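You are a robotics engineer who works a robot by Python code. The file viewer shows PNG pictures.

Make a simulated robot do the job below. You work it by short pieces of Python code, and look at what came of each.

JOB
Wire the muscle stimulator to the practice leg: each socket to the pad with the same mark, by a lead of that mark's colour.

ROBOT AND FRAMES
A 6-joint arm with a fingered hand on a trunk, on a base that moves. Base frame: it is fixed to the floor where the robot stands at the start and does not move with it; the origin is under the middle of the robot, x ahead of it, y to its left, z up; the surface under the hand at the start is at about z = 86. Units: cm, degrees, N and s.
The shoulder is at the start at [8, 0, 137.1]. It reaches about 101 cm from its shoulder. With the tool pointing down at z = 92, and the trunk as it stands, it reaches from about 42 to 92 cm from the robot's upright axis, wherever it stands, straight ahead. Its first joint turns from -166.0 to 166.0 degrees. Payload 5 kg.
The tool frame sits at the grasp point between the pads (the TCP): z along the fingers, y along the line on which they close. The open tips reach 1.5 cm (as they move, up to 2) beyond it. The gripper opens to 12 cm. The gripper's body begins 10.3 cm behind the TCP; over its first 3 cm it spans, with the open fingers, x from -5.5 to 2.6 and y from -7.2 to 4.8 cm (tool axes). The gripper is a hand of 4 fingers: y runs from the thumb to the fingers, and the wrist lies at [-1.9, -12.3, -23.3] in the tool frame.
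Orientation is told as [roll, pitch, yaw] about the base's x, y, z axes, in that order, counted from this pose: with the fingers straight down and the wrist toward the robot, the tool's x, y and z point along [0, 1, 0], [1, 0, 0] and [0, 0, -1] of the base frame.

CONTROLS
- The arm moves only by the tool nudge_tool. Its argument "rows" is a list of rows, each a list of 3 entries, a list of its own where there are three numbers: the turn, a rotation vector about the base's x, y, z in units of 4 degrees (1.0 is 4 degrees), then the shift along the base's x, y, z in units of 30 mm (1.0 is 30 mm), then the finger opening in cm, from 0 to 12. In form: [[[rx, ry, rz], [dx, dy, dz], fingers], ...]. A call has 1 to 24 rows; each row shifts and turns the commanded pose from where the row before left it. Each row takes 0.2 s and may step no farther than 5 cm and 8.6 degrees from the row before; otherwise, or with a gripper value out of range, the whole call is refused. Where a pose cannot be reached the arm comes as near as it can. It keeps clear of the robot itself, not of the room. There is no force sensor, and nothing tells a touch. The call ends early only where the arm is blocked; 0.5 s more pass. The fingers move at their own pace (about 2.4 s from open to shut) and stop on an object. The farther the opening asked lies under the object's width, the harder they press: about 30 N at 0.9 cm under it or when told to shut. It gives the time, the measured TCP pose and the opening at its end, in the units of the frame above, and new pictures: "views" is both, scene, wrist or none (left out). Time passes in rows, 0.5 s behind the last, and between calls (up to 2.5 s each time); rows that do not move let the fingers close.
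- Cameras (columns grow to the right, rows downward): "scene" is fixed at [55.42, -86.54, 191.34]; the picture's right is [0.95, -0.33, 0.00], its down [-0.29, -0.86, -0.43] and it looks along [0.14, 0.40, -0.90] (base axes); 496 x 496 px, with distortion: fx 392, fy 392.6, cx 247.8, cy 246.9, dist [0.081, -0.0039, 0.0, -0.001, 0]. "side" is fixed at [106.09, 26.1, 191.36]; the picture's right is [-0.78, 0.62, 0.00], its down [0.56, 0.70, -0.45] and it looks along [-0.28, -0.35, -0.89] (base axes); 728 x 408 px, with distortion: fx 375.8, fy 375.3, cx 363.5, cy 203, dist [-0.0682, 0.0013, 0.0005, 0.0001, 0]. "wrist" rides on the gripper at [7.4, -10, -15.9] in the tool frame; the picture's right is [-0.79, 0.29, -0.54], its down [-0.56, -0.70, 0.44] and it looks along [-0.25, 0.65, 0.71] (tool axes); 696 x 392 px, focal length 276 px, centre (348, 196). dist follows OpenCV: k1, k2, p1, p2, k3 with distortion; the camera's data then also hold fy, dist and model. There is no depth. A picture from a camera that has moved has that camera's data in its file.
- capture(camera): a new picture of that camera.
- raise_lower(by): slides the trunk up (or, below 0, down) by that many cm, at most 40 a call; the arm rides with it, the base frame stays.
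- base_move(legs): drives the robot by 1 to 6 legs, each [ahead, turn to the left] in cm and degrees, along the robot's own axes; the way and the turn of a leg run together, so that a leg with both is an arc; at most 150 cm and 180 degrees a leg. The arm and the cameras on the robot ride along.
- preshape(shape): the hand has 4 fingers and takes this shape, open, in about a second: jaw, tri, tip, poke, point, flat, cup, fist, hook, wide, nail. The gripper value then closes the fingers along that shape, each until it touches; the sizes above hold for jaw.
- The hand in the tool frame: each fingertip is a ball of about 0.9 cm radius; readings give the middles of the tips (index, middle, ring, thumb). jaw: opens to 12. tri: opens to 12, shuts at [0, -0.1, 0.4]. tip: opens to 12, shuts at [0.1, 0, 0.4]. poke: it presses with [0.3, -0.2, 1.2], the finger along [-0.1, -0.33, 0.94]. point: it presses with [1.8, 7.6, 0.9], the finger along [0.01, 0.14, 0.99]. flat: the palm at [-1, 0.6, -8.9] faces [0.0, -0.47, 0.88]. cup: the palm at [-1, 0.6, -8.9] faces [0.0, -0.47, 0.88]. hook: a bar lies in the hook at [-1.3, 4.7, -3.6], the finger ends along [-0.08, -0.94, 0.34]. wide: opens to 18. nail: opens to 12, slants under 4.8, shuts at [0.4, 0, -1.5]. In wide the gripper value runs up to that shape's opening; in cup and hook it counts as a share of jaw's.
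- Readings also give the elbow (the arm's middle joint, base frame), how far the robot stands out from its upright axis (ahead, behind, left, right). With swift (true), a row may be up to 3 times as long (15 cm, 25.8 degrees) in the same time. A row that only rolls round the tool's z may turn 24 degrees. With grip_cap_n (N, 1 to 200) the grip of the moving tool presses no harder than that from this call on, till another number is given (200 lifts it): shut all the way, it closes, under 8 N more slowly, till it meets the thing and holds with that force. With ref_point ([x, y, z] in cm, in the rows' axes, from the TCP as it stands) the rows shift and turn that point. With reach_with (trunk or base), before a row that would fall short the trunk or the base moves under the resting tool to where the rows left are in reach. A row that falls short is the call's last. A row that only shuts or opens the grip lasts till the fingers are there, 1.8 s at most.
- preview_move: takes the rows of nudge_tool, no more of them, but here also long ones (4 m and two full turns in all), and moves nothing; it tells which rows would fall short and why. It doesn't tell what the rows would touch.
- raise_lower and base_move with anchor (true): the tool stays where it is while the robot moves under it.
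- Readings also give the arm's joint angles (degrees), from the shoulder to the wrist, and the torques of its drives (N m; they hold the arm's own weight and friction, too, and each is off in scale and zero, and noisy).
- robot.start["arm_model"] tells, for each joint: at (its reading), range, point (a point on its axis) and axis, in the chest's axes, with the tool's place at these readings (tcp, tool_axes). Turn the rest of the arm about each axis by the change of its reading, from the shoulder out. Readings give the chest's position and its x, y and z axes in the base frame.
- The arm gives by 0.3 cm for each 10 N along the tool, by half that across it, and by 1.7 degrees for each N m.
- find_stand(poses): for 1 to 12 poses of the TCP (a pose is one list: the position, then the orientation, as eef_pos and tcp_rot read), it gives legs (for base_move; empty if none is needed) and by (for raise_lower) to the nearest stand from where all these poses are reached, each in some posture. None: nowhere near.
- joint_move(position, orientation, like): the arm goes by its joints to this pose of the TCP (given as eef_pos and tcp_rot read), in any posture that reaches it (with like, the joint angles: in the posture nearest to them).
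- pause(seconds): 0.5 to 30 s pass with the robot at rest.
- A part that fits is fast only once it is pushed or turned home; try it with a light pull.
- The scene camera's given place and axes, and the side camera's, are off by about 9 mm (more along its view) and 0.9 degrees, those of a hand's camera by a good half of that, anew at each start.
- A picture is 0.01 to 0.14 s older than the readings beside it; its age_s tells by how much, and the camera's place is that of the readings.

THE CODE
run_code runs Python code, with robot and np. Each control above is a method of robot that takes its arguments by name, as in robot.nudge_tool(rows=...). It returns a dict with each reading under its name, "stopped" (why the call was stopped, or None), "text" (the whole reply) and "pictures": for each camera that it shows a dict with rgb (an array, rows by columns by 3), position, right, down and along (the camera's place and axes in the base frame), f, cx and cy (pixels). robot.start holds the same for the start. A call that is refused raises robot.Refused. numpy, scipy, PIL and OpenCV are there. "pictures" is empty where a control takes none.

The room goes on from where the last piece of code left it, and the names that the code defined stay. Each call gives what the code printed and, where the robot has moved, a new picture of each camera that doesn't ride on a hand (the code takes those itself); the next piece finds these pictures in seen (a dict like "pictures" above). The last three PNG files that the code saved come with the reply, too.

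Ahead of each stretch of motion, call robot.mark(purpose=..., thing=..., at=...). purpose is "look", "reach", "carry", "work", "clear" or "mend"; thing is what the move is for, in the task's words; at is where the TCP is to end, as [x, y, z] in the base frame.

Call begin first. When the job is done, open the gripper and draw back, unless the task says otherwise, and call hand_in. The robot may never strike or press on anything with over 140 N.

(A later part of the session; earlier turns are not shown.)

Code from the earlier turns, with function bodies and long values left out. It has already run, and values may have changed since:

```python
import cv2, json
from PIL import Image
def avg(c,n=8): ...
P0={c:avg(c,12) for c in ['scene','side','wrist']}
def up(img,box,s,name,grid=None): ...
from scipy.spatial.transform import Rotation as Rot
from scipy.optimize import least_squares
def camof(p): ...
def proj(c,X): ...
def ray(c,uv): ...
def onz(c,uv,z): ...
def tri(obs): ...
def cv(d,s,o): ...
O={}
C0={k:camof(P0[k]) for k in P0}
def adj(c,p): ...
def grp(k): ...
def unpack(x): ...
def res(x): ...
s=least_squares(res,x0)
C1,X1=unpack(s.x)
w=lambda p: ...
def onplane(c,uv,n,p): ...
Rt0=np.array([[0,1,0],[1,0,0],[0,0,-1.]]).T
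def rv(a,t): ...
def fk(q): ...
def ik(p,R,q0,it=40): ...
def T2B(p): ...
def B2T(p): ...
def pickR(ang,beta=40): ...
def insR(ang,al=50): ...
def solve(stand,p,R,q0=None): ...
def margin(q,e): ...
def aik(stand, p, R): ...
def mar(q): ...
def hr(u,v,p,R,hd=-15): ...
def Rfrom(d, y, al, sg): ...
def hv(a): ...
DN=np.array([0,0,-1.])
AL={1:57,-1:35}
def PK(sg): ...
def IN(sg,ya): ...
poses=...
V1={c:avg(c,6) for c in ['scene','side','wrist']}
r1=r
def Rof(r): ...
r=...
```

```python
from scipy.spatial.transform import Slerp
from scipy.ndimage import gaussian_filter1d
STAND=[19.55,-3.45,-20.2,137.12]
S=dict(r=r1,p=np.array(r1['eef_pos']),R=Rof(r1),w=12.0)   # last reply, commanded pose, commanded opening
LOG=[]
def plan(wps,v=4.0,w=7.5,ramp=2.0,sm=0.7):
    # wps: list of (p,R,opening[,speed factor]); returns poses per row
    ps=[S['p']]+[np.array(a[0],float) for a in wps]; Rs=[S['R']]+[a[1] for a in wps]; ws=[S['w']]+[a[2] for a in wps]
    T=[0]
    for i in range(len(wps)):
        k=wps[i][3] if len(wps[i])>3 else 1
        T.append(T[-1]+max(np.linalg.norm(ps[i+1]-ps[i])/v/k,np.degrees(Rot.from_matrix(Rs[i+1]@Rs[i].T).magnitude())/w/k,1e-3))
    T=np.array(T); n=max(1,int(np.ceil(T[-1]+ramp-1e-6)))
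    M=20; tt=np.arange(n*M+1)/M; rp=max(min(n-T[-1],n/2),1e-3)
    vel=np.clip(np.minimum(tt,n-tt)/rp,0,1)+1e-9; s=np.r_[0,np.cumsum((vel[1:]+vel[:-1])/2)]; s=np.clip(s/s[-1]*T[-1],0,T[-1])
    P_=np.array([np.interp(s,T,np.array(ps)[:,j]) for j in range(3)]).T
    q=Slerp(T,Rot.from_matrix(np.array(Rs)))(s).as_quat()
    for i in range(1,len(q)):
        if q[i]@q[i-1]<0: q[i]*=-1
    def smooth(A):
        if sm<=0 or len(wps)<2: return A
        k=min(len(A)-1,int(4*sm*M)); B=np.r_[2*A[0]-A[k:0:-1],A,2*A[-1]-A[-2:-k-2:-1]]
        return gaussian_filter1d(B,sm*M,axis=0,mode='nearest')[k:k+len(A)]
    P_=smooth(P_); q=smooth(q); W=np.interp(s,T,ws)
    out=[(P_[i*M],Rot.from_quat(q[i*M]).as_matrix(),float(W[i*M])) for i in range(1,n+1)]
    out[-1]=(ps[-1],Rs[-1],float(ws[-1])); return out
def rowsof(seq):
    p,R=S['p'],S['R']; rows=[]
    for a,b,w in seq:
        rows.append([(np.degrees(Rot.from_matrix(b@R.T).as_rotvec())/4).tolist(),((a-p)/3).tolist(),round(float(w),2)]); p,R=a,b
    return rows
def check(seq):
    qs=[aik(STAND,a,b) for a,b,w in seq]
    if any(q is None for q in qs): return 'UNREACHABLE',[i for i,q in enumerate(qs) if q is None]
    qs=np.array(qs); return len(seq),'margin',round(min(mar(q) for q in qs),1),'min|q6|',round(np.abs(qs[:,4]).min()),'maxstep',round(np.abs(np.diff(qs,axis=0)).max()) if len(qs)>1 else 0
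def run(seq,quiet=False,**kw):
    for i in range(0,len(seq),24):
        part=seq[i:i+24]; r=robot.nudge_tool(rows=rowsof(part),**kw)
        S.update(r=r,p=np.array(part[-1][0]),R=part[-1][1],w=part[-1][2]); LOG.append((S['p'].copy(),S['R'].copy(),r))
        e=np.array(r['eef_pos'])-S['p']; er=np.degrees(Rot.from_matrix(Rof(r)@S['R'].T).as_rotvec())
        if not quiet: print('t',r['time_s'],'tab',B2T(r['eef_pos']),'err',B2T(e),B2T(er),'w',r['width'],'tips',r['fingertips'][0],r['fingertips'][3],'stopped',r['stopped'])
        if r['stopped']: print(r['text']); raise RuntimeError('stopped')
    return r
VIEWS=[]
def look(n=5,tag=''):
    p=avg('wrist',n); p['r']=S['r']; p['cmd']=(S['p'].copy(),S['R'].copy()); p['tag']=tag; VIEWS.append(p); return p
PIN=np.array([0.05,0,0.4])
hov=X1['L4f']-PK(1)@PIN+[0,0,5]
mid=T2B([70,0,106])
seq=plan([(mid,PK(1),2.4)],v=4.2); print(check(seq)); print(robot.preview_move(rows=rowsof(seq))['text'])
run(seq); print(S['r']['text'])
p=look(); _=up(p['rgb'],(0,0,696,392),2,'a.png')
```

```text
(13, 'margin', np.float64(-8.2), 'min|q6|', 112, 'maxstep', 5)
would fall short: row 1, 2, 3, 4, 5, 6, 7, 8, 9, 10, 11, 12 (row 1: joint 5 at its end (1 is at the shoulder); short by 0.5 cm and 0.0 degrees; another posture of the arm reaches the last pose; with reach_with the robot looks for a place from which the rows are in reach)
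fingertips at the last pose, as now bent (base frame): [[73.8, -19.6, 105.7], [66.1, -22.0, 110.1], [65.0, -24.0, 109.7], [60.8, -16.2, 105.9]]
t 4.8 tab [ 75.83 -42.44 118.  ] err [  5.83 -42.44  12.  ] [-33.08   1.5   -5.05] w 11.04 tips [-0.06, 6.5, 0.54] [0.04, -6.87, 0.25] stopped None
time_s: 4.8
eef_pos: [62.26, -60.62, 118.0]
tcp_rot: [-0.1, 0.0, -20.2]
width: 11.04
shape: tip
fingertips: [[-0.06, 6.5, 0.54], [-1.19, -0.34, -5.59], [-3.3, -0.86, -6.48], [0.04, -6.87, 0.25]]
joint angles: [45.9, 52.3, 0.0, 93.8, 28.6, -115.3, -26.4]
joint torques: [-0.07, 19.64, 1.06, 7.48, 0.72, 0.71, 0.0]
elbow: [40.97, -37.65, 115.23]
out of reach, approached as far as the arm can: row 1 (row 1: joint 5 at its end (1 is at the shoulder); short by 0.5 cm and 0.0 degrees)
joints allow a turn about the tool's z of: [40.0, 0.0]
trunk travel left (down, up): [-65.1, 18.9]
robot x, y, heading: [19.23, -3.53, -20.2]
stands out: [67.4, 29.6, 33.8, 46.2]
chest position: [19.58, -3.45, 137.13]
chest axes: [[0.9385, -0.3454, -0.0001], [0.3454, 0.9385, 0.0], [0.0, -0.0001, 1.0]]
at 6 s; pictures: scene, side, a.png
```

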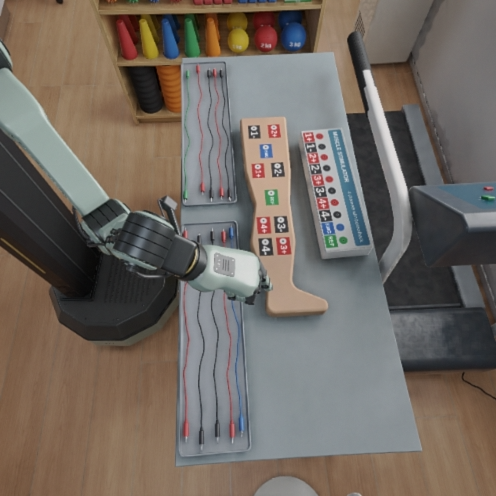

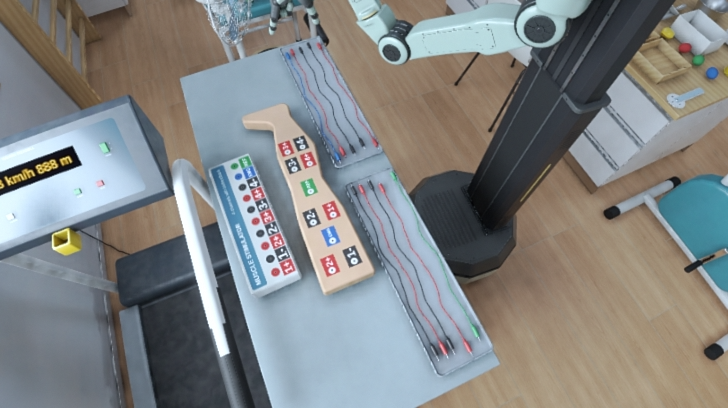

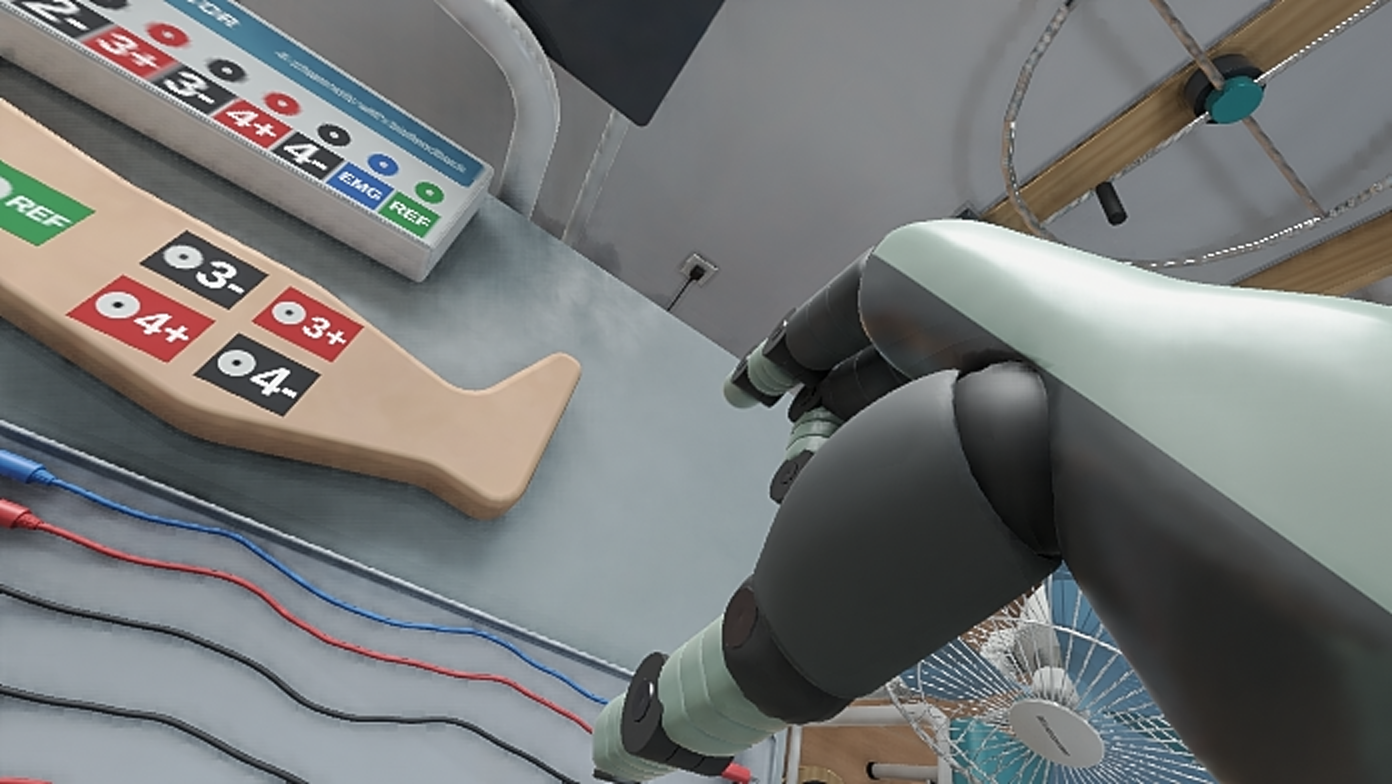

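```python
def sync():
    r=S['r']; S['p']=np.array(r['eef_pos']); S['R']=Rof(r)
sync(); S['w']=11.2
def run(seq,quiet=False,minm=2,**kw):
    ck=check(seq)
    if ck[0]=='UNREACHABLE' or ck[2]<minm: raise RuntimeError(str(ck))
    for i in range(0,len(seq),24):
        part=seq[i:i+24]; r=robot.nudge_tool(rows=rowsof(part),**kw)
        S.update(r=r,p=np.array(part[-1][0]),R=part[-1][1],w=part[-1][2]); LOG.append((S['p'].copy(),S['R'].copy(),r))
        e=np.array(r['eef_pos'])-S['p']; er=np.degrees(Rot.from_matrix(Rof(r)@S['R'].T).as_rotvec())
        if not quiet: print('t',r['time_s'],'tab',B2T(r['eef_pos']),'err',B2T(e),B2T(er),'w',r['width'],'tips',r['fingertips'][0],r['fingertips'][3],'trunk',r['chest position'][2])
        if r['stopped'] or 'out of reach' in r['text']: print(r['text']); sync(); raise RuntimeError('stopped')
    return r
mid=T2B([72,2,100])
seq=plan([(T2B([77,-34,107]),Slerp([0,1],Rot.from_matrix([S['R'],PK(1)]))(.2).as_matrix(),8),(mid,PK(1),2.4)],v=4.2); print(check(seq)); print([round(mar(aik(STAND,a,b))) for a,b,w in seq])
pv=robot.preview_move(rows=rowsof(seq))['text']; print(pv)
if 'fall short' not in pv.split('\n')[0] or 'none' in pv.split('\n')[0].lower():
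    run(seq,minm=-.5); print(S['r']['text'])
    p=look(); _=up(p['rgb'],(0,0,696,392),2,'a.png')
```

```text
(15, 'margin', np.float64(-0.0), 'min|q6|', 102, 'maxstep', 4)
[0, 1, 2, 3, 4, 3, 2, 2, 3, 4, 5, 8, 10, 12, 13]
every row is in reach
fingertips at the last pose, as now bent (base frame): [[76.4, -18.2, 99.7], [68.6, -20.6, 104.0], [67.6, -22.6, 103.6], [63.5, -14.8, 99.8]]
t 11.1 tab [71.95  2.02 99.93] err [-0.05  0.02 -0.07] [ 0.1 -0.1 -0.4] w 2.22 tips [0.18, 1.49, 0.31] [0.09, -1.8, 0.29] trunk 137.13
time_s: 11.1
eef_pos: [70.02, -16.67, 99.93]
tcp_rot: [33.1, -0.1, -15.4]
width: 2.22
shape: tip
fingertips: [[0.18, 1.49, 0.31], [-1.18, -0.47, -5.71], [-3.32, -0.81, -6.73], [0.09, -1.8, 0.29]]
joint angles: [17.4, 5.6, 0.0, 129.8, 40.2, -101.5, 9.7]
joint torques: [0.21, 8.6, 1.01, 9.17, 1.37, 0.95, -0.03]
elbow: [33.32, -10.9, 96.94]
joints allow a turn about the tool's z of: [30.0, -70.0]
trunk travel left (down, up): [-65.1, 18.9]
robot x, y, heading: [19.23, -3.53, -20.2]
stands out: [57.6, 29.6, 33.8, 33.8]
chest position: [19.58, -3.45, 137.13]
chest axes: [[0.9385, -0.3454, -0.0001], [0.3454, 0.9385, 0.0], [0.0001, 0.0, 1.0]]
at 11 s; pictures: scene, side, a.png
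```

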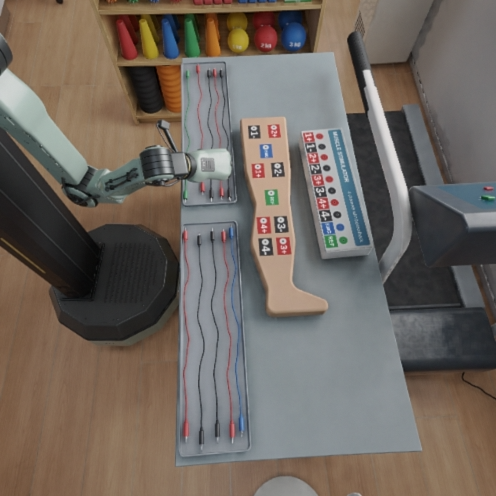

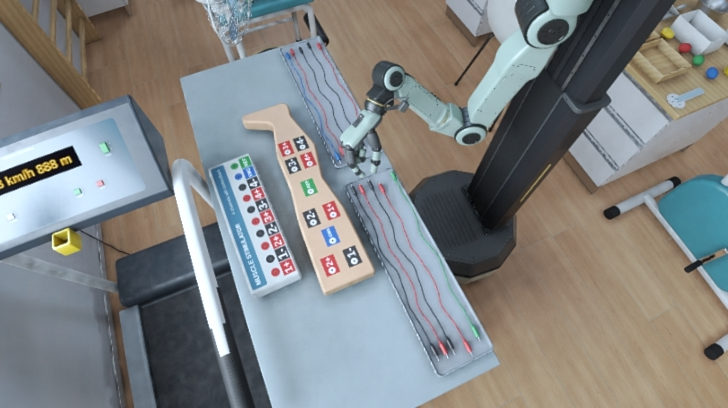

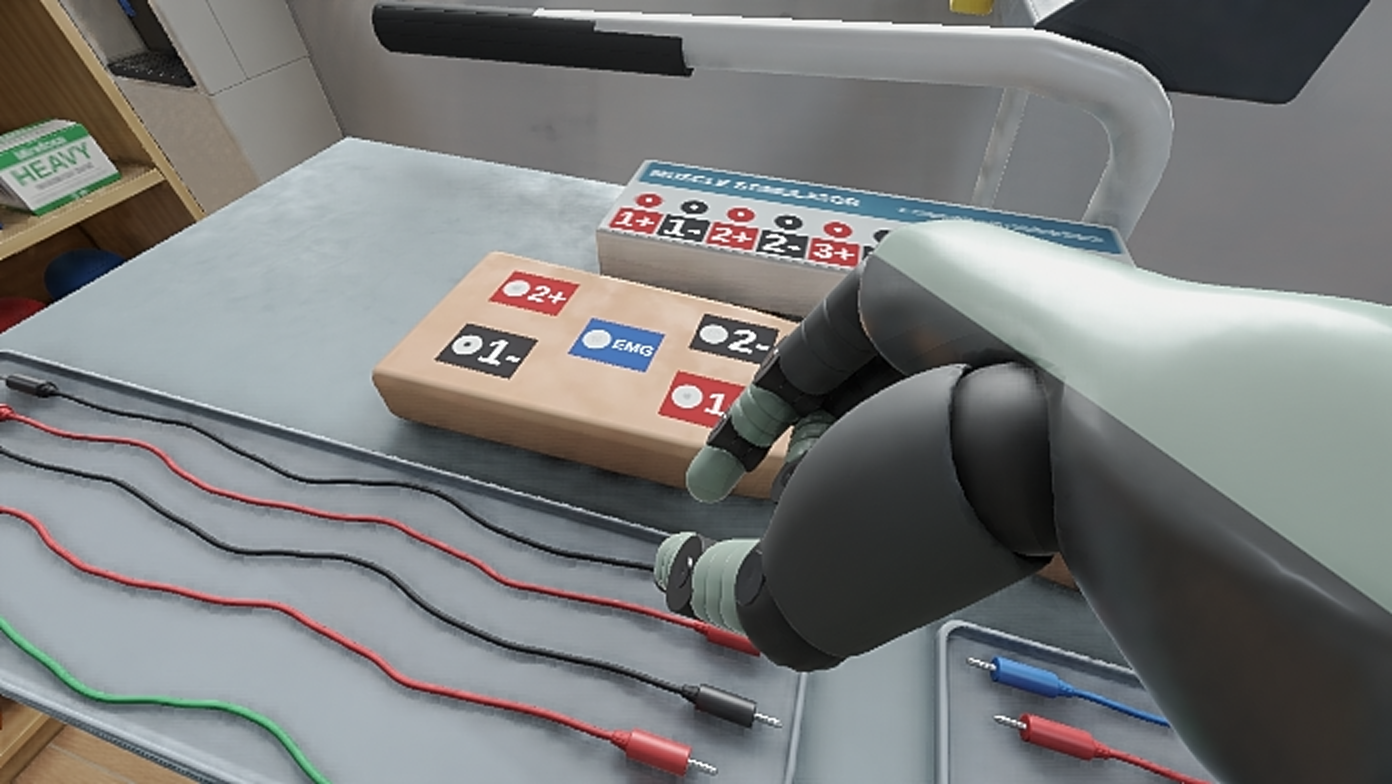

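```python
from scipy.ndimage import map_coordinates, gaussian_filter
c=camof(VIEWS[0]); R=Rof(S['r']); print((c['t']-S['r']['eef_pos'])@R,(R.T@c['R']).round(4).tolist())
def samp(img,uv,order=3): return map_coordinates(img,[uv[:,1],uv[:,0]],order=order,mode='nearest',prefilter=order>1)
def rect(p,c,X,half,res_):
    g=np.arange(-half,half+1e-9,res_); A,B=np.meshgrid(g,g)
    Pw=X+np.outer(-B.ravel(),hv(0))+np.outer(-A.ravel(),hv(90)); uv=proj(c,Pw).astype(np.float32)
    return cv2.remap(p['f32'],uv[:,0].reshape(A.shape),uv[:,1].reshape(A.shape),cv2.INTER_CUBIC),g
RAD={'p':1.0,'s':1.05}
def fitdisc(p,c,X,kind,search=.8):
    uv=proj(c,X)[0]; H,W=p['f32'].shape[:2]
    if (X-c['t'])@c['R'][:,2]<3 or not(8<uv[0]<W-8 and 6<uv[1]<H-6): return None
    r0=RAD[kind]; rs=.04; im,g=rect(p,c,X,r0+search+.5,rs); F=im.min(2) if kind=='p' else -im.min(2)
    k=int((r0+.3)/rs); yy,xx=np.mgrid[-k:k+1,-k:k+1]*rs; rr=np.hypot(xx,yy)
    Tm=((rr<r0-.05)&(rr>.5))/((rr<r0-.05)&(rr>.5)).sum()-((rr>r0+.05)&(rr<r0+.3))/((rr>r0+.05)&(rr<r0+.3)).sum()
    sc=cv2.matchTemplate(F.astype(np.float32),Tm.astype(np.float32),cv2.TM_CCORR); j,i=np.unravel_index(sc.argmax(),sc.shape)
    ctr=np.array([g[i+k],g[j+k]]); con=sc.max()
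    if con<35: return None
    Fs=gaussian_filter(F,1.0); an=np.linspace(0,2*np.pi,48,endpoint=False); rr=np.arange(r0-.4,r0+.4,.01)
    for it in range(2):
        pts=[]
        for a in an:
            q=ctr+np.outer(rr,[np.cos(a),np.sin(a)]); f=samp(Fs,(q-g[0])/rs,1); d=-np.gradient(f); m=d.argmax()
            if 4<m<len(rr)-5 and f[:m].max()-f[m:].min()>.5*con:
                lv=(f[:m].max()+f[m:].min())/2; cr=np.where((f[:-1]>=lv)&(f[1:]<lv))[0]
                if len(cr): m=cr[np.abs(cr-m).argmin()]; pts.append(q[m]+(q[m+1]-q[m])*(f[m]-lv)/(f[m]-f[m+1]))
        if len(pts)<30: return None
        pts=np.array(pts); s=least_squares(lambda x:np.hypot(*(pts-x[:2]).T)-x[2],[*ctr,r0],loss='cauchy',f_scale=.04); ctr=s.x[:2]
    Xw=X-ctr[1]*hv(0)-ctr[0]*hv(90)
    return dict(uv=proj(c,Xw)[0],X=Xw,r=s.x[2],n=len(pts),rms=np.sqrt(np.median(s.fun**2)),con=con)
MAP={k:X1[k].copy() for k in X1 if k[0] in 'ps'}
HE=s.x[:6].copy() if False else np.array([-0.03,0.02,-0.19,0.04,-0.01,0.22])
P0['wrist']['r']=robot.start; V1['wrist']['r']=r1
VIEWS=[P0['wrist'],V1['wrist']]+VIEWS
def detect(p,c,verbose=True,skip=(),search=.8):
    out={}
    for k,X in MAP.items():
        if k in skip: continue
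        f=fitdisc(p,c,X,k[0],search)
        if f and f['n']>=38 and f['rms']<.06 and abs(f['r']-RAD[k[0]])<.15:
            out[k]=f['uv']
            if verbose: print('  ',k,f['uv'],B2T(f['X']-X)[:2],'r %.2f n %d rms %.3f con %.0f'%(f['r'],f['n'],f['rms'],f['con']))
    return out
for p in VIEWS:
    print('view'); p['obs']=detect(p,adj(camof(p),HE),search=1.2)
FIX={}
for cn in['scene','side']:
    print(cn); FIX[cn]=detect(V1[cn],C1[cn])
```

```text
[-11.79  -5.07 -48.34] [[-0.3815, -0.66, -0.6472], [0.2199, -0.7448, 0.63], [-0.8978, 0.098, 0.4293]]
view
   p1+ [196.42 115.15] [-0.03 -0.04] r 0.98 n 48 rms 0.008 con 140
   p1- [129.11  46.61] [ 0.06 -0.02] r 0.97 n 48 rms 0.009 con 150
   p2+ [166.19  41.32] [-0.06 -0.13] r 0.98 n 48 rms 0.008 con 138
   p2- [225.01 104.57] [ 0.01 -0.07] r 0.98 n 48 rms 0.011 con 156
   p3+ [319.29 208.83] [ 0. -0.] r 0.98 n 48 rms 0.015 con 141
   p3- [294.14 182.31] [-0.04 -0.02] r 0.97 n 48 rms 0.015 con 156
   p4+ [276.46 196.35] [ 0.01 -0.05] r 0.98 n 48 rms 0.019 con 148
   p4- [303.52 224.51] [ 0.   -0.01] r 0.99 n 48 rms 0.014 con 164
   pEMG [181.29  78.18] [-0.01 -0.04] r 0.97 n 48 rms 0.009 con 131
   pREF [251.58 149.92] [ 0.01 -0.07] r 0.97 n 48 rms 0.008 con 129
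   s1+ [245.52  47.91] [-0.01 -0.05] r 1.15 n 48 rms 0.018 con 89
   s1- [259.51  62.34] [ 0.01 -0.04] r 1.15 n 48 rms 0.017 con 102
   s2+ [273.29  76.45] [ 0.02 -0.04] r 1.16 n 48 rms 0.016 con 91
   s2- [286.78  90.38] [-0.   -0.02] r 1.17 n 48 rms 0.022 con 98
   s3+ [300.26 104.21] [ 0.   -0.04] r 1.14 n 48 rms 0.020 con 93
   s3- [313.49 117.74] [-0.   -0.03] r 1.15 n 48 rms 0.022 con 101
   s4+ [326.5  131.22] [-0.02 -0.04] r 1.16 n 48 rms 0.018 con 90
   s4- [339.39 144.38] [ 0.02 -0.03] r 1.16 n 48 rms 0.024 con 106
   sEMG [352.11 157.39] [ 0.01 -0.01] r 1.15 n 48 rms 0.021 con 87
view
   p3+ [141.45 155.01] [-0.17  0.07] r 0.97 n 48 rms 0.008 con 144
   p3- [ 88.5  127.09] [-0.21  0.06] r 0.98 n 48 rms 0.008 con 144
   p4+ [ 55.51 151.  ] [-0.17  0.04] r 0.97 n 48 rms 0.005 con 142
   p4- [115.01 179.97] [-0.19  0.05] r 0.98 n 48 rms 0.007 con 150
   s3+ [81.14 16.34] [-0.11  0.06] r 1.17 n 48 rms 0.015 con 85
   s3- [110.61  34.1 ] [-0.14  0.05] r 1.17 n 48 rms 0.014 con 90
   s4+ [138.33  50.8 ] [-0.13  0.03] r 1.17 n 48 rms 0.013 con 86
   s4- [164.32  66.46] [-0.12  0.02] r 1.19 n 48 rms 0.015 con 91
   sEMG [188.94  81.25] [-0.15  0.03] r 1.18 n 48 rms 0.012 con 86
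   sREF [212.05  95.24] [-0.14  0.02] r 1.19 n 48 rms 0.009 con 80
view
   p3+ [144.15 155.93] [ 0.13 -0.12] r 0.97 n 48 rms 0.006 con 147
   p3- [ 91.33 128.01] [ 0.08 -0.13] r 0.97 n 48 rms 0.009 con 151
   p4+ [ 58.58 152.05] [ 0.11 -0.15] r 0.97 n 48 rms 0.005 con 146
   p4- [117.94 180.99] [ 0.09 -0.13] r 0.98 n 48 rms 0.007 con 156
   s3+ [83.63 17.12] [ 0.19 -0.14] r 1.17 n 48 rms 0.012 con 88
   s3- [113.03  34.86] [ 0.17 -0.15] r 1.17 n 48 rms 0.013 con 92
   s4+ [140.75  51.6 ] [ 0.18 -0.17] r 1.18 n 48 rms 0.013 con 88
   s4- [166.63  67.17] [ 0.21 -0.16] r 1.19 n 48 rms 0.013 con 96
   sEMG [191.11  81.97] [ 0.16 -0.15] r 1.19 n 48 rms 0.013 con 86
   sREF [214.3  95.9] [ 0.21 -0.16] r 1.19 n 48 rms 0.013 con 80
view
   p1+ [343.12 197.67] [-0.43 -0.34] r 0.96 n 48 rms 0.008 con 147
   p1- [233.27 171.89] [-0.28 -0.42] r 0.96 n 48 rms 0.014 con 160
   p2+ [257.84 143.65] [-0.43 -0.53] r 0.97 n 48 rms 0.013 con 146
   p2- [356.44 166.51] [-0.43 -0.37] r 0.97 n 48 rms 0.012 con 159
   pEMG [298.02 169.05] [-0.38 -0.4 ] r 0.96 n 48 rms 0.010 con 143
   s1+ [324.01  99.78] [-0.54 -0.47] r 1.15 n 48 rms 0.025 con 94
   s1- [346.71 103.29] [-0.51 -0.42] r 1.16 n 48 rms 0.019 con 111
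   s2+ [369.97 106.96] [-0.54 -0.39] r 1.18 n 48 rms 0.011 con 96
   s2- [393.86 110.78] [-0.59 -0.36] r 1.17 n 48 rms 0.025 con 109
   s3+ [418.4  114.55] [-0.6  -0.31] r 1.17 n 48 rms 0.014 con 95
scene
   p1+ [257.36 166.33] [-0.03 -0.04] r 0.95 n 48 rms 0.035 con 77
   p1- [253.38 127.93] [ 0.02 -0.02] r 0.96 n 48 rms 0.026 con 81
   p2+ [273.37 126.99] [-0.07 -0.1 ] r 0.96 n 48 rms 0.025 con 69
   p2- [276.97 165.44] [ 0.   -0.07] r 0.96 n 48 rms 0.028 con 87
   p3+ [282.55 240.73] [0.01 0.01] r 0.95 n 48 rms 0.017 con 85
   p3- [280.32 219.48] [-0.02 -0.02] r 0.97 n 48 rms 0.022 con 94
   p4+ [263.02 220.36] [ 0.02 -0.04] r 0.98 n 48 rms 0.012 con 80
   p4- [264.89 241.63] [ 0.01 -0.01] r 0.97 n 48 rms 0.020 con 93
   pEMG [265.32 146.84] [-0.01 -0.03] r 0.96 n 48 rms 0.013 con 69
   pREF [270.71 192.61] [-0.01 -0.05] r 0.96 n 48 rms 0.021 con 71
   s1+ [319.04 135.9 ] [-0.03 -0.01] r 1.11 n 48 rms 0.008 con 63
   s1- [321.41 146.21] [0.02 0.01] r 1.12 n 48 rms 0.010 con 71
   s2+ [323.77 156.79] [0.02 0.  ] r 1.11 n 48 rms 0.007 con 68
   s2- [326.16 167.66] [-0.01  0.  ] r 1.12 n 48 rms 0.007 con 75
   s3+ [328.78 178.84] [ 0.02 -0.  ] r 1.11 n 48 rms 0.006 con 66
   s3- [331.4  190.29] [0. 0.] r 1.14 n 48 rms 0.009 con 77
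   s4+ [334.11 202.06] [0.02 0.02] r 1.13 n 48 rms 0.012 con 70
   s4- [336.79 214.26] [ 0.01 -0.  ] r 1.13 n 48 rms 0.012 con 79
   sEMG [339.74 226.79] [-0.01  0.01] r 1.14 n 48 rms 0.008 con 68
   sREF [342.82 239.82] [ 0.05 -0.02] r 1.14 n 48 rms 0.008 con 64
side
   p1+ [332.67 214.15] [-0.    0.03] r 0.96 n 48 rms 0.025 con 103
   p1- [353.79 260.5 ] [0.11 0.05] r 0.96 n 48 rms 0.018 con 123
   p2+ [331.62 269.76] [-0.03 -0.05] r 0.97 n 48 rms 0.022 con 109
   p2- [312.81 221.83] [ 0.02 -0.  ] r 0.97 n 48 rms 0.023 con 106
   p3+ [287.06 151.59] [0.01 0.12] r 0.97 n 48 rms 0.023 con 86
   p3- [293.98 168.54] [-0.04  0.08] r 0.96 n 48 rms 0.016 con 98
   p4+ [309.26 162.99] [0.03 0.03] r 0.95 n 48 rms 0.022 con 91
   p4- [302.01 146.28] [0.   0.08] r 0.92 n 48 rms 0.024 con 89
   pEMG [332.14 240.05] [0.02 0.02] r 0.96 n 48 rms 0.018 con 91
   pREF [310.23 190.74] [0.02 0.02] r 0.95 n 48 rms 0.022 con 83
   s1+ [275.06 271.66] [-0.01  0.02] r 1.14 n 48 rms 0.006 con 88
   s1- [269.83 258.37] [0.02 0.07] r 1.15 n 48 rms 0.013 con 99
   s2+ [264.79 245.47] [0.02 0.07] r 1.13 n 48 rms 0.006 con 86
   s2- [259.89 232.97] [0.01 0.08] r 1.13 n 48 rms 0.012 con 93
   s3+ [255.24 220.81] [-0.01  0.09] r 1.12 n 48 rms 0.011 con 82
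   s3- [250.62 209.15] [-0.    0.11] r 1.13 n 48 rms 0.017 con 89
   s4+ [246.34 197.72] [-0.02  0.11] r 1.12 n 48 rms 0.008 con 84
   s4- [242.03 186.77] [0.03 0.12] r 1.13 n 48 rms 0.009 con 81
   sEMG [238.01 176.14] [-0.02  0.17] r 1.11 n 48 rms 0.009 con 77
   sREF [234.08 165.75] [0.01 0.16] r 1.11 n 48 rms 0.015 con 65
at 11 s; pictures: none, as the robot has not moved
```

```python
RAD={'p':.97,'s':1.16}
for p in VIEWS:
    c=camof(p); R=Rof(p['r']); print((c['t']-p['r']['eef_pos'])@R,np.degrees(Rot.from_matrix(R.T@c['R']).as_rotvec()))
MR=Rot.from_matrix([Rof(p['r']).T@camof(p)['R'] for p in VIEWS]).mean().as_matrix(); MT=np.mean([(camof(p)['t']-p['r']['eef_pos'])@Rof(p['r']) for p in VIEWS],0)
print(MR,MT)
for p in VIEWS[:3]: print(p['r']['eef_pos'],p['position'],p['r']['joint angles'])
print(robot.capture(camera='wrist')['pictures']['wrist']['position'].tolist(),VIEWS[-1]['position'].tolist(),VIEWS[-1]['right'].tolist())
_=up(VIEWS[-1]['rgb'],(300,160,440,340),7,'a.png',10)
_=up(VIEWS[-1]['rgb'],(290,300,580,392),5,'b.png',10)
_=up(seen['side']['rgb'],(320,70,420,190),9,'c.png',10)
```

```text
[  7.32 -10.01 -15.94] [-34.94  47.95 140.5 ]
[  7.25 -10.22 -15.99] [-34.72  48.17 140.62]
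[  7.32  -9.97 -15.99] [-34.93  48.28 140.58]
[  7.49 -10.09 -15.91] [-34.77  48.08 140.56]
[[-0.79 -0.56 -0.25]
 [ 0.29 -0.7   0.65]
 [-0.54  0.44  0.71]] [  7.35 -10.07 -15.96]
[59.84, -39.15, 118.15] [ 49.77 -31.83 134.05] [46.2, 52.7, 0.0, 93.1, 28.7, -115.2, -26.6]
[62.23, -60.89, 118.18] [ 55.15 -50.53 134.16] [46.2, 52.8, 0.0, 93.0, 28.7, -115.2, -26.6]
[62.26, -60.62, 118.0] [ 55.44 -50.28 133.98] [45.9, 52.3, 0.0, 93.8, 28.6, -115.3, -26.4]
[59.62, -16.31, 117.33] [59.62, -16.31, 117.33] [0.0242, -0.9995, 0.0229]
at 11 s; pictures: a.png, b.png, c.png
```

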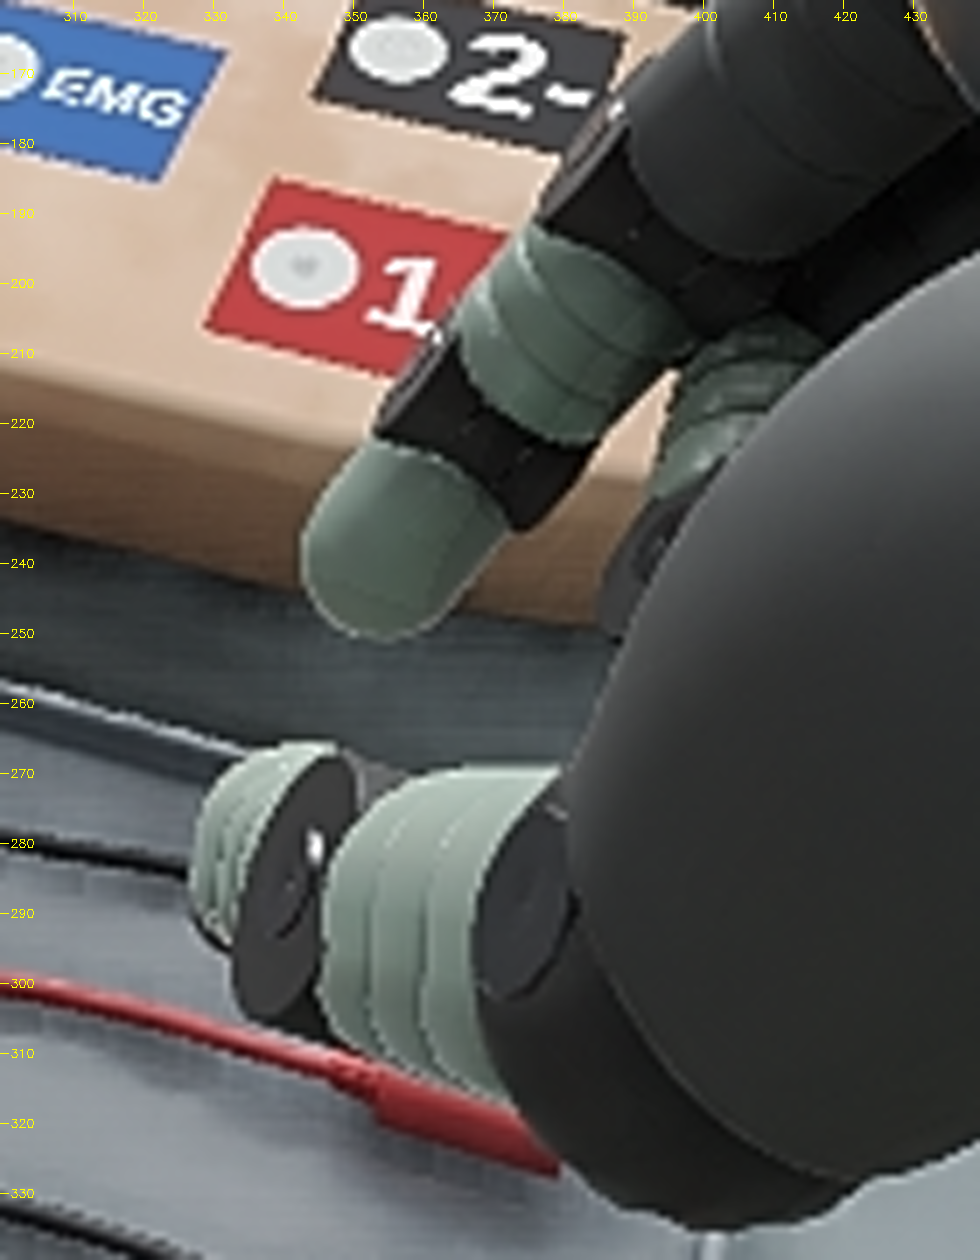

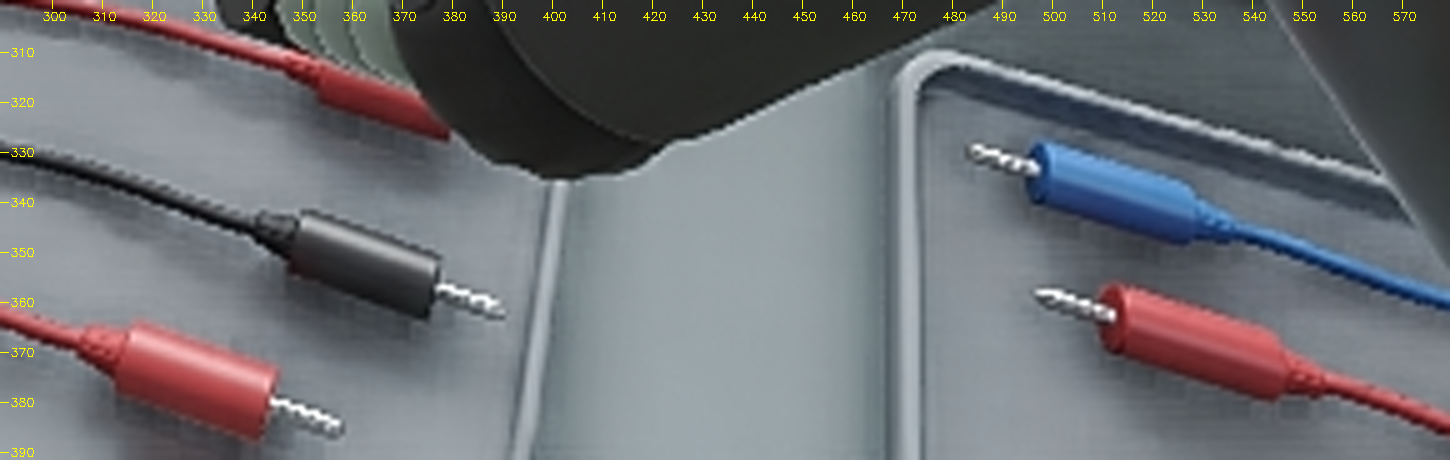

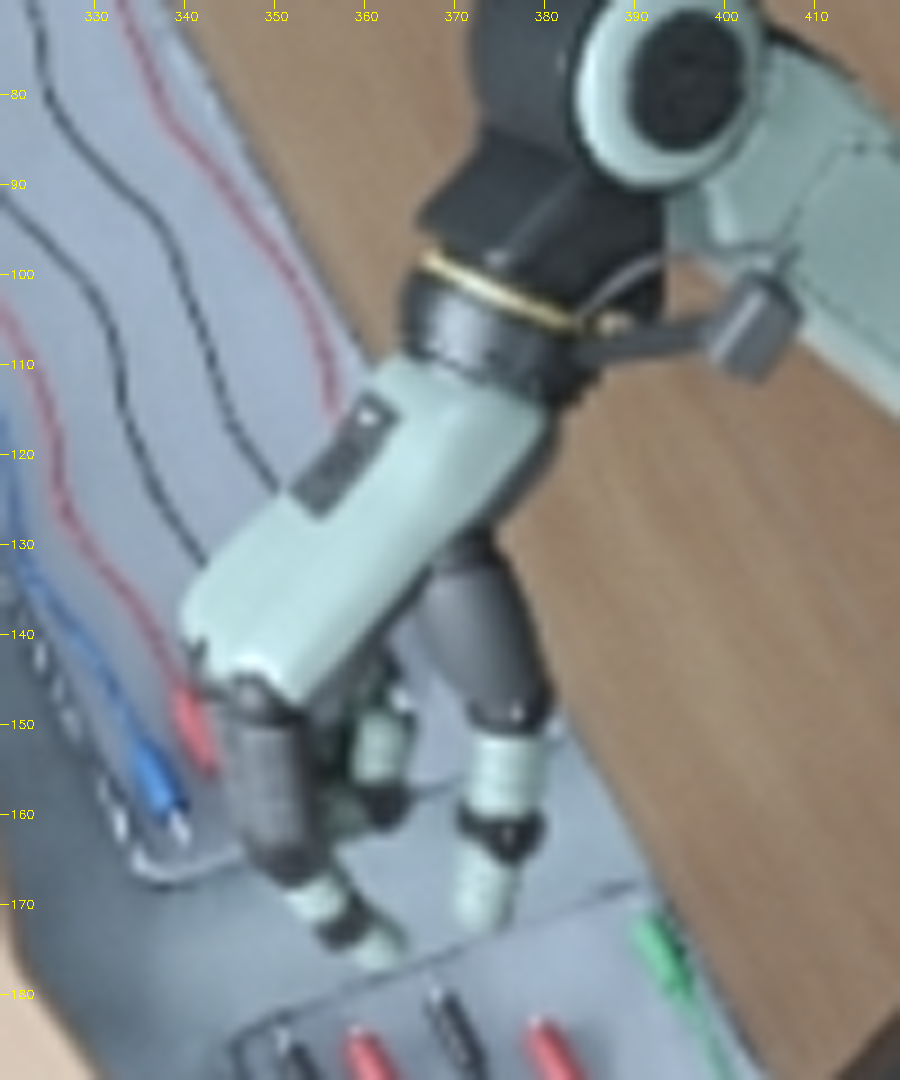

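```python
MT=np.array([7.4,-10,-15.9])
def meas(p):
    # fused TCP pose of a view from the reading and the camera data
    c=camof(p); R1_=Rof(p['r']); t1=np.array(p['r']['eef_pos'])
    R2=c['R']@MR.T; R=Rot.from_matrix([R1_,R2]).mean().as_matrix(); t2=c['t']-R2@MT
    return .6*t1+.4*t2,R
def wcam(t,R,he=None):
    he=HE if he is None else he
    return adj(dict(R=R@MR,t=t+R@MT,f=276.4,fy=276.4,cx=348.,cy=196.,dist=np.zeros(5)),he)
def vcam(p):
    t,R=p.get('pose') or meas(p); return wcam(t,R)
PL=dict(r=.63,h=1.35,pin=1.35,rp=.19,rel=.8)
def contour(c,ctr,d,dims=None):
    r,h=(PL['r'],PL['h']) if dims is None else dims
    w=c['t']-ctr; e1=w-d*(w@d); D=np.linalg.norm(e1); e1/=D; e2=np.cross(d,e1); a0=np.arccos(r/D)
    P_=[];N_=[]
    for sg in(1,-1):
        n=np.cos(a0)*e1+sg*np.sin(a0)*e2
        for t in np.linspace(-.85,.85,12): P_.append(ctr+t*h*d+r*n); N_.append(d)
    for sg in(1,-1):
        vis=sg*(w@d)-h>0
        for a in np.radians([-68,-58,-48,-38,38,48,58,68] if sg==1 else[-70,-62,-54,54,62,70]):
            a=a+np.pi*vis; P_.append(ctr+sg*h*d+r*(np.cos(a)*e1+np.sin(a)*e2)); N_.append(-np.sin(a)*e1+np.cos(a)*e2)
    P_=np.array(P_); uv=proj(c,P_); tg=proj(c,P_+.01*np.array(N_))-uv; n=np.c_[tg[:,1],-tg[:,0]]; n/=np.linalg.norm(n,axis=1)[:,None]
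    n*=np.sign(((uv-proj(c,ctr))*n).sum(1))[:,None]
    return uv,n
def plugness(img,col):
    R_,G_,B_=[img[...,i] for i in range(3)]; s_=R_+G_+B_+30
    if col=='black': return (200-img.max(2))/110
    if col=='red': return (R_-G_)/90
    if col=='blue': return (B_-R_)/90
    return (G_-R_)/70
def edges(F,uv,n,rng):
    ts=np.arange(-rng,rng+.01,.1); q=uv[:,None]+n[:,None]*ts[None,:,None]
    f=samp(F,q.reshape(-1,2),1).reshape(len(uv),-1); g=-gaussian_filter1d(f,5,axis=1,order=1,mode='nearest')*10
    m=(g*np.exp(-.5*(ts/rng/1.2)**2)).argmax(1); st_=g[np.arange(len(uv)),m]; ok=(m>2)&(m<len(ts)-3)&(st_>.1)
    return uv+n*ts[m][:,None],ok
def coarse(F,c,ctr,d,rng=12):
    uv,n=contour(c,ctr,d); best=None; g=np.arange(-rng,rng+.1,1.); sh=np.array(np.meshgrid(g,g)).reshape(2,-1).T
    q=(uv[None]+sh[:,None]); a=samp(F,(q-1.5*n).reshape(-1,2),1)-samp(F,(q+1.5*n).reshape(-1,2),1)
    a=np.clip(a,-.6,.6).reshape(len(sh),-1); sc=a[:,:24].mean(1)+a[:,24:].mean(1)-.1*((sh/rng)**2).sum(1); return sh[sc.argmax()]
def dirv(yaw,pit=0): return hv(yaw)*np.cos(np.radians(pit))+np.array([0,0,np.sin(np.radians(pit))])
def fitlying(p,c,ctr,yaw,col,free=False,rng=10):
    F=plugness(p['f32'],col); z=ctr[2]
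    if rng: ctr=onz(c,proj(c,ctr)+coarse(F,c,ctr,dirv(yaw),rng),z)[0]
    x=np.r_[ctr[:2],yaw,PL['r'],PL['h']]
    for rg in(3,2,1.5):
        f=lambda x:contour(c,np.r_[x[:2],z],dirv(x[2]),x[3:5] if free else None)
        uv,n=f(x); e,ok=edges(F,uv,n,rg)
        s=least_squares(lambda y:np.r_[((f(y)[0]-e)*n).sum(1)[ok],(y[3:]-[PL['r'],PL['h']])*.1],x,loss='cauchy',f_scale=.3); x=s.x
    return dict(c=np.r_[x[:2],z],yaw=x[2],dims=x[3:],n=int(ok.sum()),rms=float(np.sqrt(np.median(s.fun[:-2]**2))),uv=proj(c,np.r_[x[:2],z])[0])
COL=dict(L1='black',L2='red',L3='black',L4='red',L5='green',R1='blue',R2='red',R3='black',R4='black',R5='red')
def yaw0(k): return 90 if k[0]+k[2] in('Lf','Rn') else -90
def bundle(verbose=True):
    global HE,MR
    MR=Rot.from_matrix([Rof(p['r']).T@camof(p)['R'] for p in VIEWS]).mean().as_matrix()
    vs=[p for p in VIEWS if p.get('obs')]; ms=[meas(p) for p in vs]; ks=sorted(MAP); ix={k:i for i,k in enumerate(ks)}
    gi=np.array([grp(k) for k in ks]); nk=len(ks); o=21+2*nk
    def un(x): return np.c_[x[21:o].reshape(-1,2),x[18:21][gi]]
    def vp(x,j): return ms[j][0]+x[o+6*j:o+6*j+3],Rot.from_rotvec(np.radians(x[o+6*j+3:o+6*j+6])).as_matrix()@ms[j][1]
    ob=[(np.array([ix[k] for k in p['obs']]),np.array(list(p['obs'].values())),np.array([.12 if grp(k)<2 else .3 for k in p['obs']])[:,None]) for p in vs]
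    fo=[(np.array([ix[k] for k in FIX[c]]),np.array(list(FIX[c].values())),np.array([.12 if grp(k)<2 else .5 for k in FIX[c]])[:,None]) for c in('scene','side')]
    def rs(x):
        X=un(x); r=[]
        for j,(i,uv,sg) in enumerate(ob): r.append(((proj(wcam(*vp(x,j),x[:6]),X[i])-uv)/sg).ravel())
        for j,c in enumerate(('scene','side')): i,uv,sg=fo[j]; r.append(((proj(adj(C0[c],x[6+6*j:12+6*j]),X[i])-uv)/sg).ravel())
        r.append(x[:18]/np.array([.3]*3+[.3]*3+([.55]*3+[.5,.5,.8])*2)); r.append(x[o:]/np.tile([.05]*3+[.08]*3,len(vs)))
        for uv,Xt in TIPOBS: r.append((proj(wcam(np.zeros(3),np.eye(3),x[:6]),Xt)[0]-uv)/1.0)
        return np.concatenate(r)
    from scipy.sparse import lil_matrix
    z=[np.mean([MAP[k][2] for k in ks if grp(k)==g]) for g in range(3)]
    x0=np.r_[HE,FX,z,np.array([MAP[k][:2] for k in ks]).ravel(),np.zeros(6*len(vs))]
    s=least_squares(rs,x0,loss='soft_l1',f_scale=2,x_scale='jac',max_nfev=15); x=s.x; HE=x[:6].copy(); FX[:]=x[6:18]
    for k,X in zip(ks,un(x)): MAP[k]=X
    for j,p in enumerate(vs): p['pose']=vp(x,j)
    for j,c in enumerate(('scene','side')): C1[c]=adj(C0[c],FX[6*j:6*j+6])
    sd=np.sqrt(np.diag(np.linalg.inv(s.jac.T@s.jac)))
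    if verbose: print('HE',HE,'sd',sd[:6],'z',x[18:21],sd[18:21],'xy sd',sd[o-2:o],'rms',np.sqrt(np.mean(s.fun**2)).round(2),'pose dev',x[o:].reshape(-1,6).std(0))
    return s
FX=np.array([0.47,0.41,-0.45,-0.41,-0.26,-0.81,0.2,0.4,0.15,0.06,-0.05,0.18]); TIPOBS=[]
for k in X1:
    if grp(k)==2:
        MAP[k]=X1[k].copy()
        for c in('scene','side'):
            if k in O[c]: FIX[c][k]=O[c][k]
for k in O['wrist']:
    if grp(k)==2:
        f=fitlying(VIEWS[0],adj(camof(VIEWS[0]),HE),MAP[k],yaw0(k),COL[k[:2]],True,3); VIEWS[0]['obs'][k]=f['uv']; print(k,f['uv']-O['wrist'][k],f['yaw'].round(1),f['dims'],f['n'],round(f['rms'],2))
s=bundle()
for k in['L3n','L4n','R1n','R2n']:
    f=fitlying(VIEWS[3],vcam(VIEWS[3]),MAP[k],yaw0(k),COL[k[:2]],True,8); VIEWS[3]['obs'][k]=f['uv']; print(k,B2T(f['c']-MAP[k]),f['yaw'].round(1),f['dims'],f['n'],round(f['rms'],2))
s=bundle()
print(proj(wcam(np.zeros(3),np.eye(3)),np.array([[.18,1.49,.31],[.09,-1.8,.29]])))
```

```text
code15:16: RuntimeWarning: invalid value encountered in arccos
  w=c['t']-ctr; e1=w-d*(w@d); D=np.linalg.norm(e1); e1/=D; e2=np.cross(d,e1); a0=np.arccos(r/D)
L5n [ 0.21 -0.82] -91.0 [0.58 1.27] 38 0.01
L4n [ 0.18 -0.46] -89.3 [0.59 1.27] 38 0.02
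L3n [ 0.25 -0.14] -91.0 [0.6  1.34] 38 0.03
L2n [ 0.33 -0.42] -88.9 [0.6  1.29] 38 0.03
L1n [-0.98  0.24] -89.4 [0.4  1.28] 38 0.07
R1n [ 0.27 -0.22] 90.8 [0.56 1.38] 35 0.02
R2n [0.23 0.07] 89.4 [0.6  1.38] 38 0.02
R3n [-0.22  0.1 ] 90.2 [0.6  1.35] 36 0.09
R4n [0.32 0.03] 90.1 [0.59 1.38] 38 0.04
R5n [ 0.45 -0.18] 90.7 [0.59 1.37] 38 0.01
HE [-0.03  0.02 -0.2   0.03 -0.02  0.23] sd [0.12 0.11 0.1  0.16 0.18 0.22] z [91.8  92.61 88.06] [0.29 0.29 0.31] xy sd [0.29 0.2 ] rms 0.55 pose dev [0.1  0.11 0.08 0.05 0.03 0.07]
L3n [0.02 0.05 0.  ] -91.0 [0.58 1.39] 37 0.11
L4n [ 0.02 -0.    0.  ] -89.7 [0.58 1.36] 38 0.01
R1n [-0.04  0.13  0.  ] 89.9 [0.56 1.33] 38 0.03
R2n [-0.01  0.16  0.  ] 90.0 [0.58 1.33] 38 0.02
HE [-0.05  0.   -0.22 -0.02 -0.04  0.26] sd [0.11 0.1  0.09 0.16 0.17 0.22] z [91.76 92.56 87.98] [0.29 0.29 0.31] xy sd [0.29 0.2 ] rms 0.51 pose dev [0.08 0.09 0.09 0.04 0.02 0.07]
[[351.   238.92]
 [338.28 278.9 ]]
at 11 s; pictures: none, as the robot has not moved
```

```python
PL.update(r=.6,h=1.35)
PIN=np.array([0.13,-0.1,0.32])
hov=MAP['L4f']-PK(1)@PIN+[0,0,3.5]
seq=plan([(hov+T2B([0,-8,4]),PK(1),2.7),(hov,PK(1),2.7,.7)],v=4.2); print(check(seq))
run(seq)
p=look(tag='hov L4f'); c=vcam(p)
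def draw(p,c,plugs=(),pts=(),box=(270,180,430,330),s=6,name='a.png'):
    im=up(p['rgb'],box,s,None,10); f=lambda uv:tuple(np.round((np.array(uv)-box[:2]+.5)*s-.5).astype(int).tolist())
    for ctr,d in plugs:
        for q in contour(c,ctr,d)[0]: cv2.circle(im,f(q),1,(255,255,0),-1)
        for t in(PL['h'],PL['h']+PL['pin'],-PL['h']-PL['rel']): cv2.drawMarker(im,f(proj(c,ctr+t*d)[0]),(0,255,255),cv2.MARKER_CROSS,7,1)
    for X in pts: cv2.drawMarker(im,f(proj(c,X)[0]),(255,0,255),cv2.MARKER_TILTED_CROSS,7,1)
    if name: Image.fromarray(im).save(name)
    return im
p['obs']={};pl=[]
for k in['L1f','L2f','L3f','L4f','L5f']:
    f=fitlying(p,c,MAP[k],90,COL[k[:2]],True,10); print(k,B2T(f['c']-MAP[k]),f['yaw'].round(1),f['dims'],f['n'],round(f['rms'],2),f['uv']); pl.append((f['c'],dirv(f['yaw']))); p[k]=f
t,R=meas(p)
_=draw(p,c,pl,[t+R@S['r']['fingertips'][i] for i in(0,3)],(230,190,430,392),5)
```

```text
(16, 'margin', np.float64(11.9), 'min|q6|', 70, 'maxstep', 8)
t 14.7 tab [66.43 54.2  91.69] err [0.07 0.09 0.02] [ 0.1 -0.1 -0.4] w 2.72 tips [0.08, 2.19, 0.48] [0.0, -2.41, 0.29] trunk 137.13
L1f [-1.19  0.47  0.  ] 90.2 [0.56 1.3 ] 18 0.15 [390.44 219.75]
L2f [-0.24 -0.2   0.  ] 92.5 [0.59 1.35] 14 0.06 [388.5  231.07]
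L3f [-0.68  1.24  0.  ] 96.2 [0.73 0.04] 21 0.2 [369.02 251.11]
L4f [-1.71 -1.    0.  ] 89.4 [1.94 2.12] 11 0.05 [351.23 304.37]
L5f [-0.1 -0.   0. ] 89.0 [0.57 1.36] 38 0.06 [362.84 341.75]
at 15 s; pictures: scene, side, a.png
```

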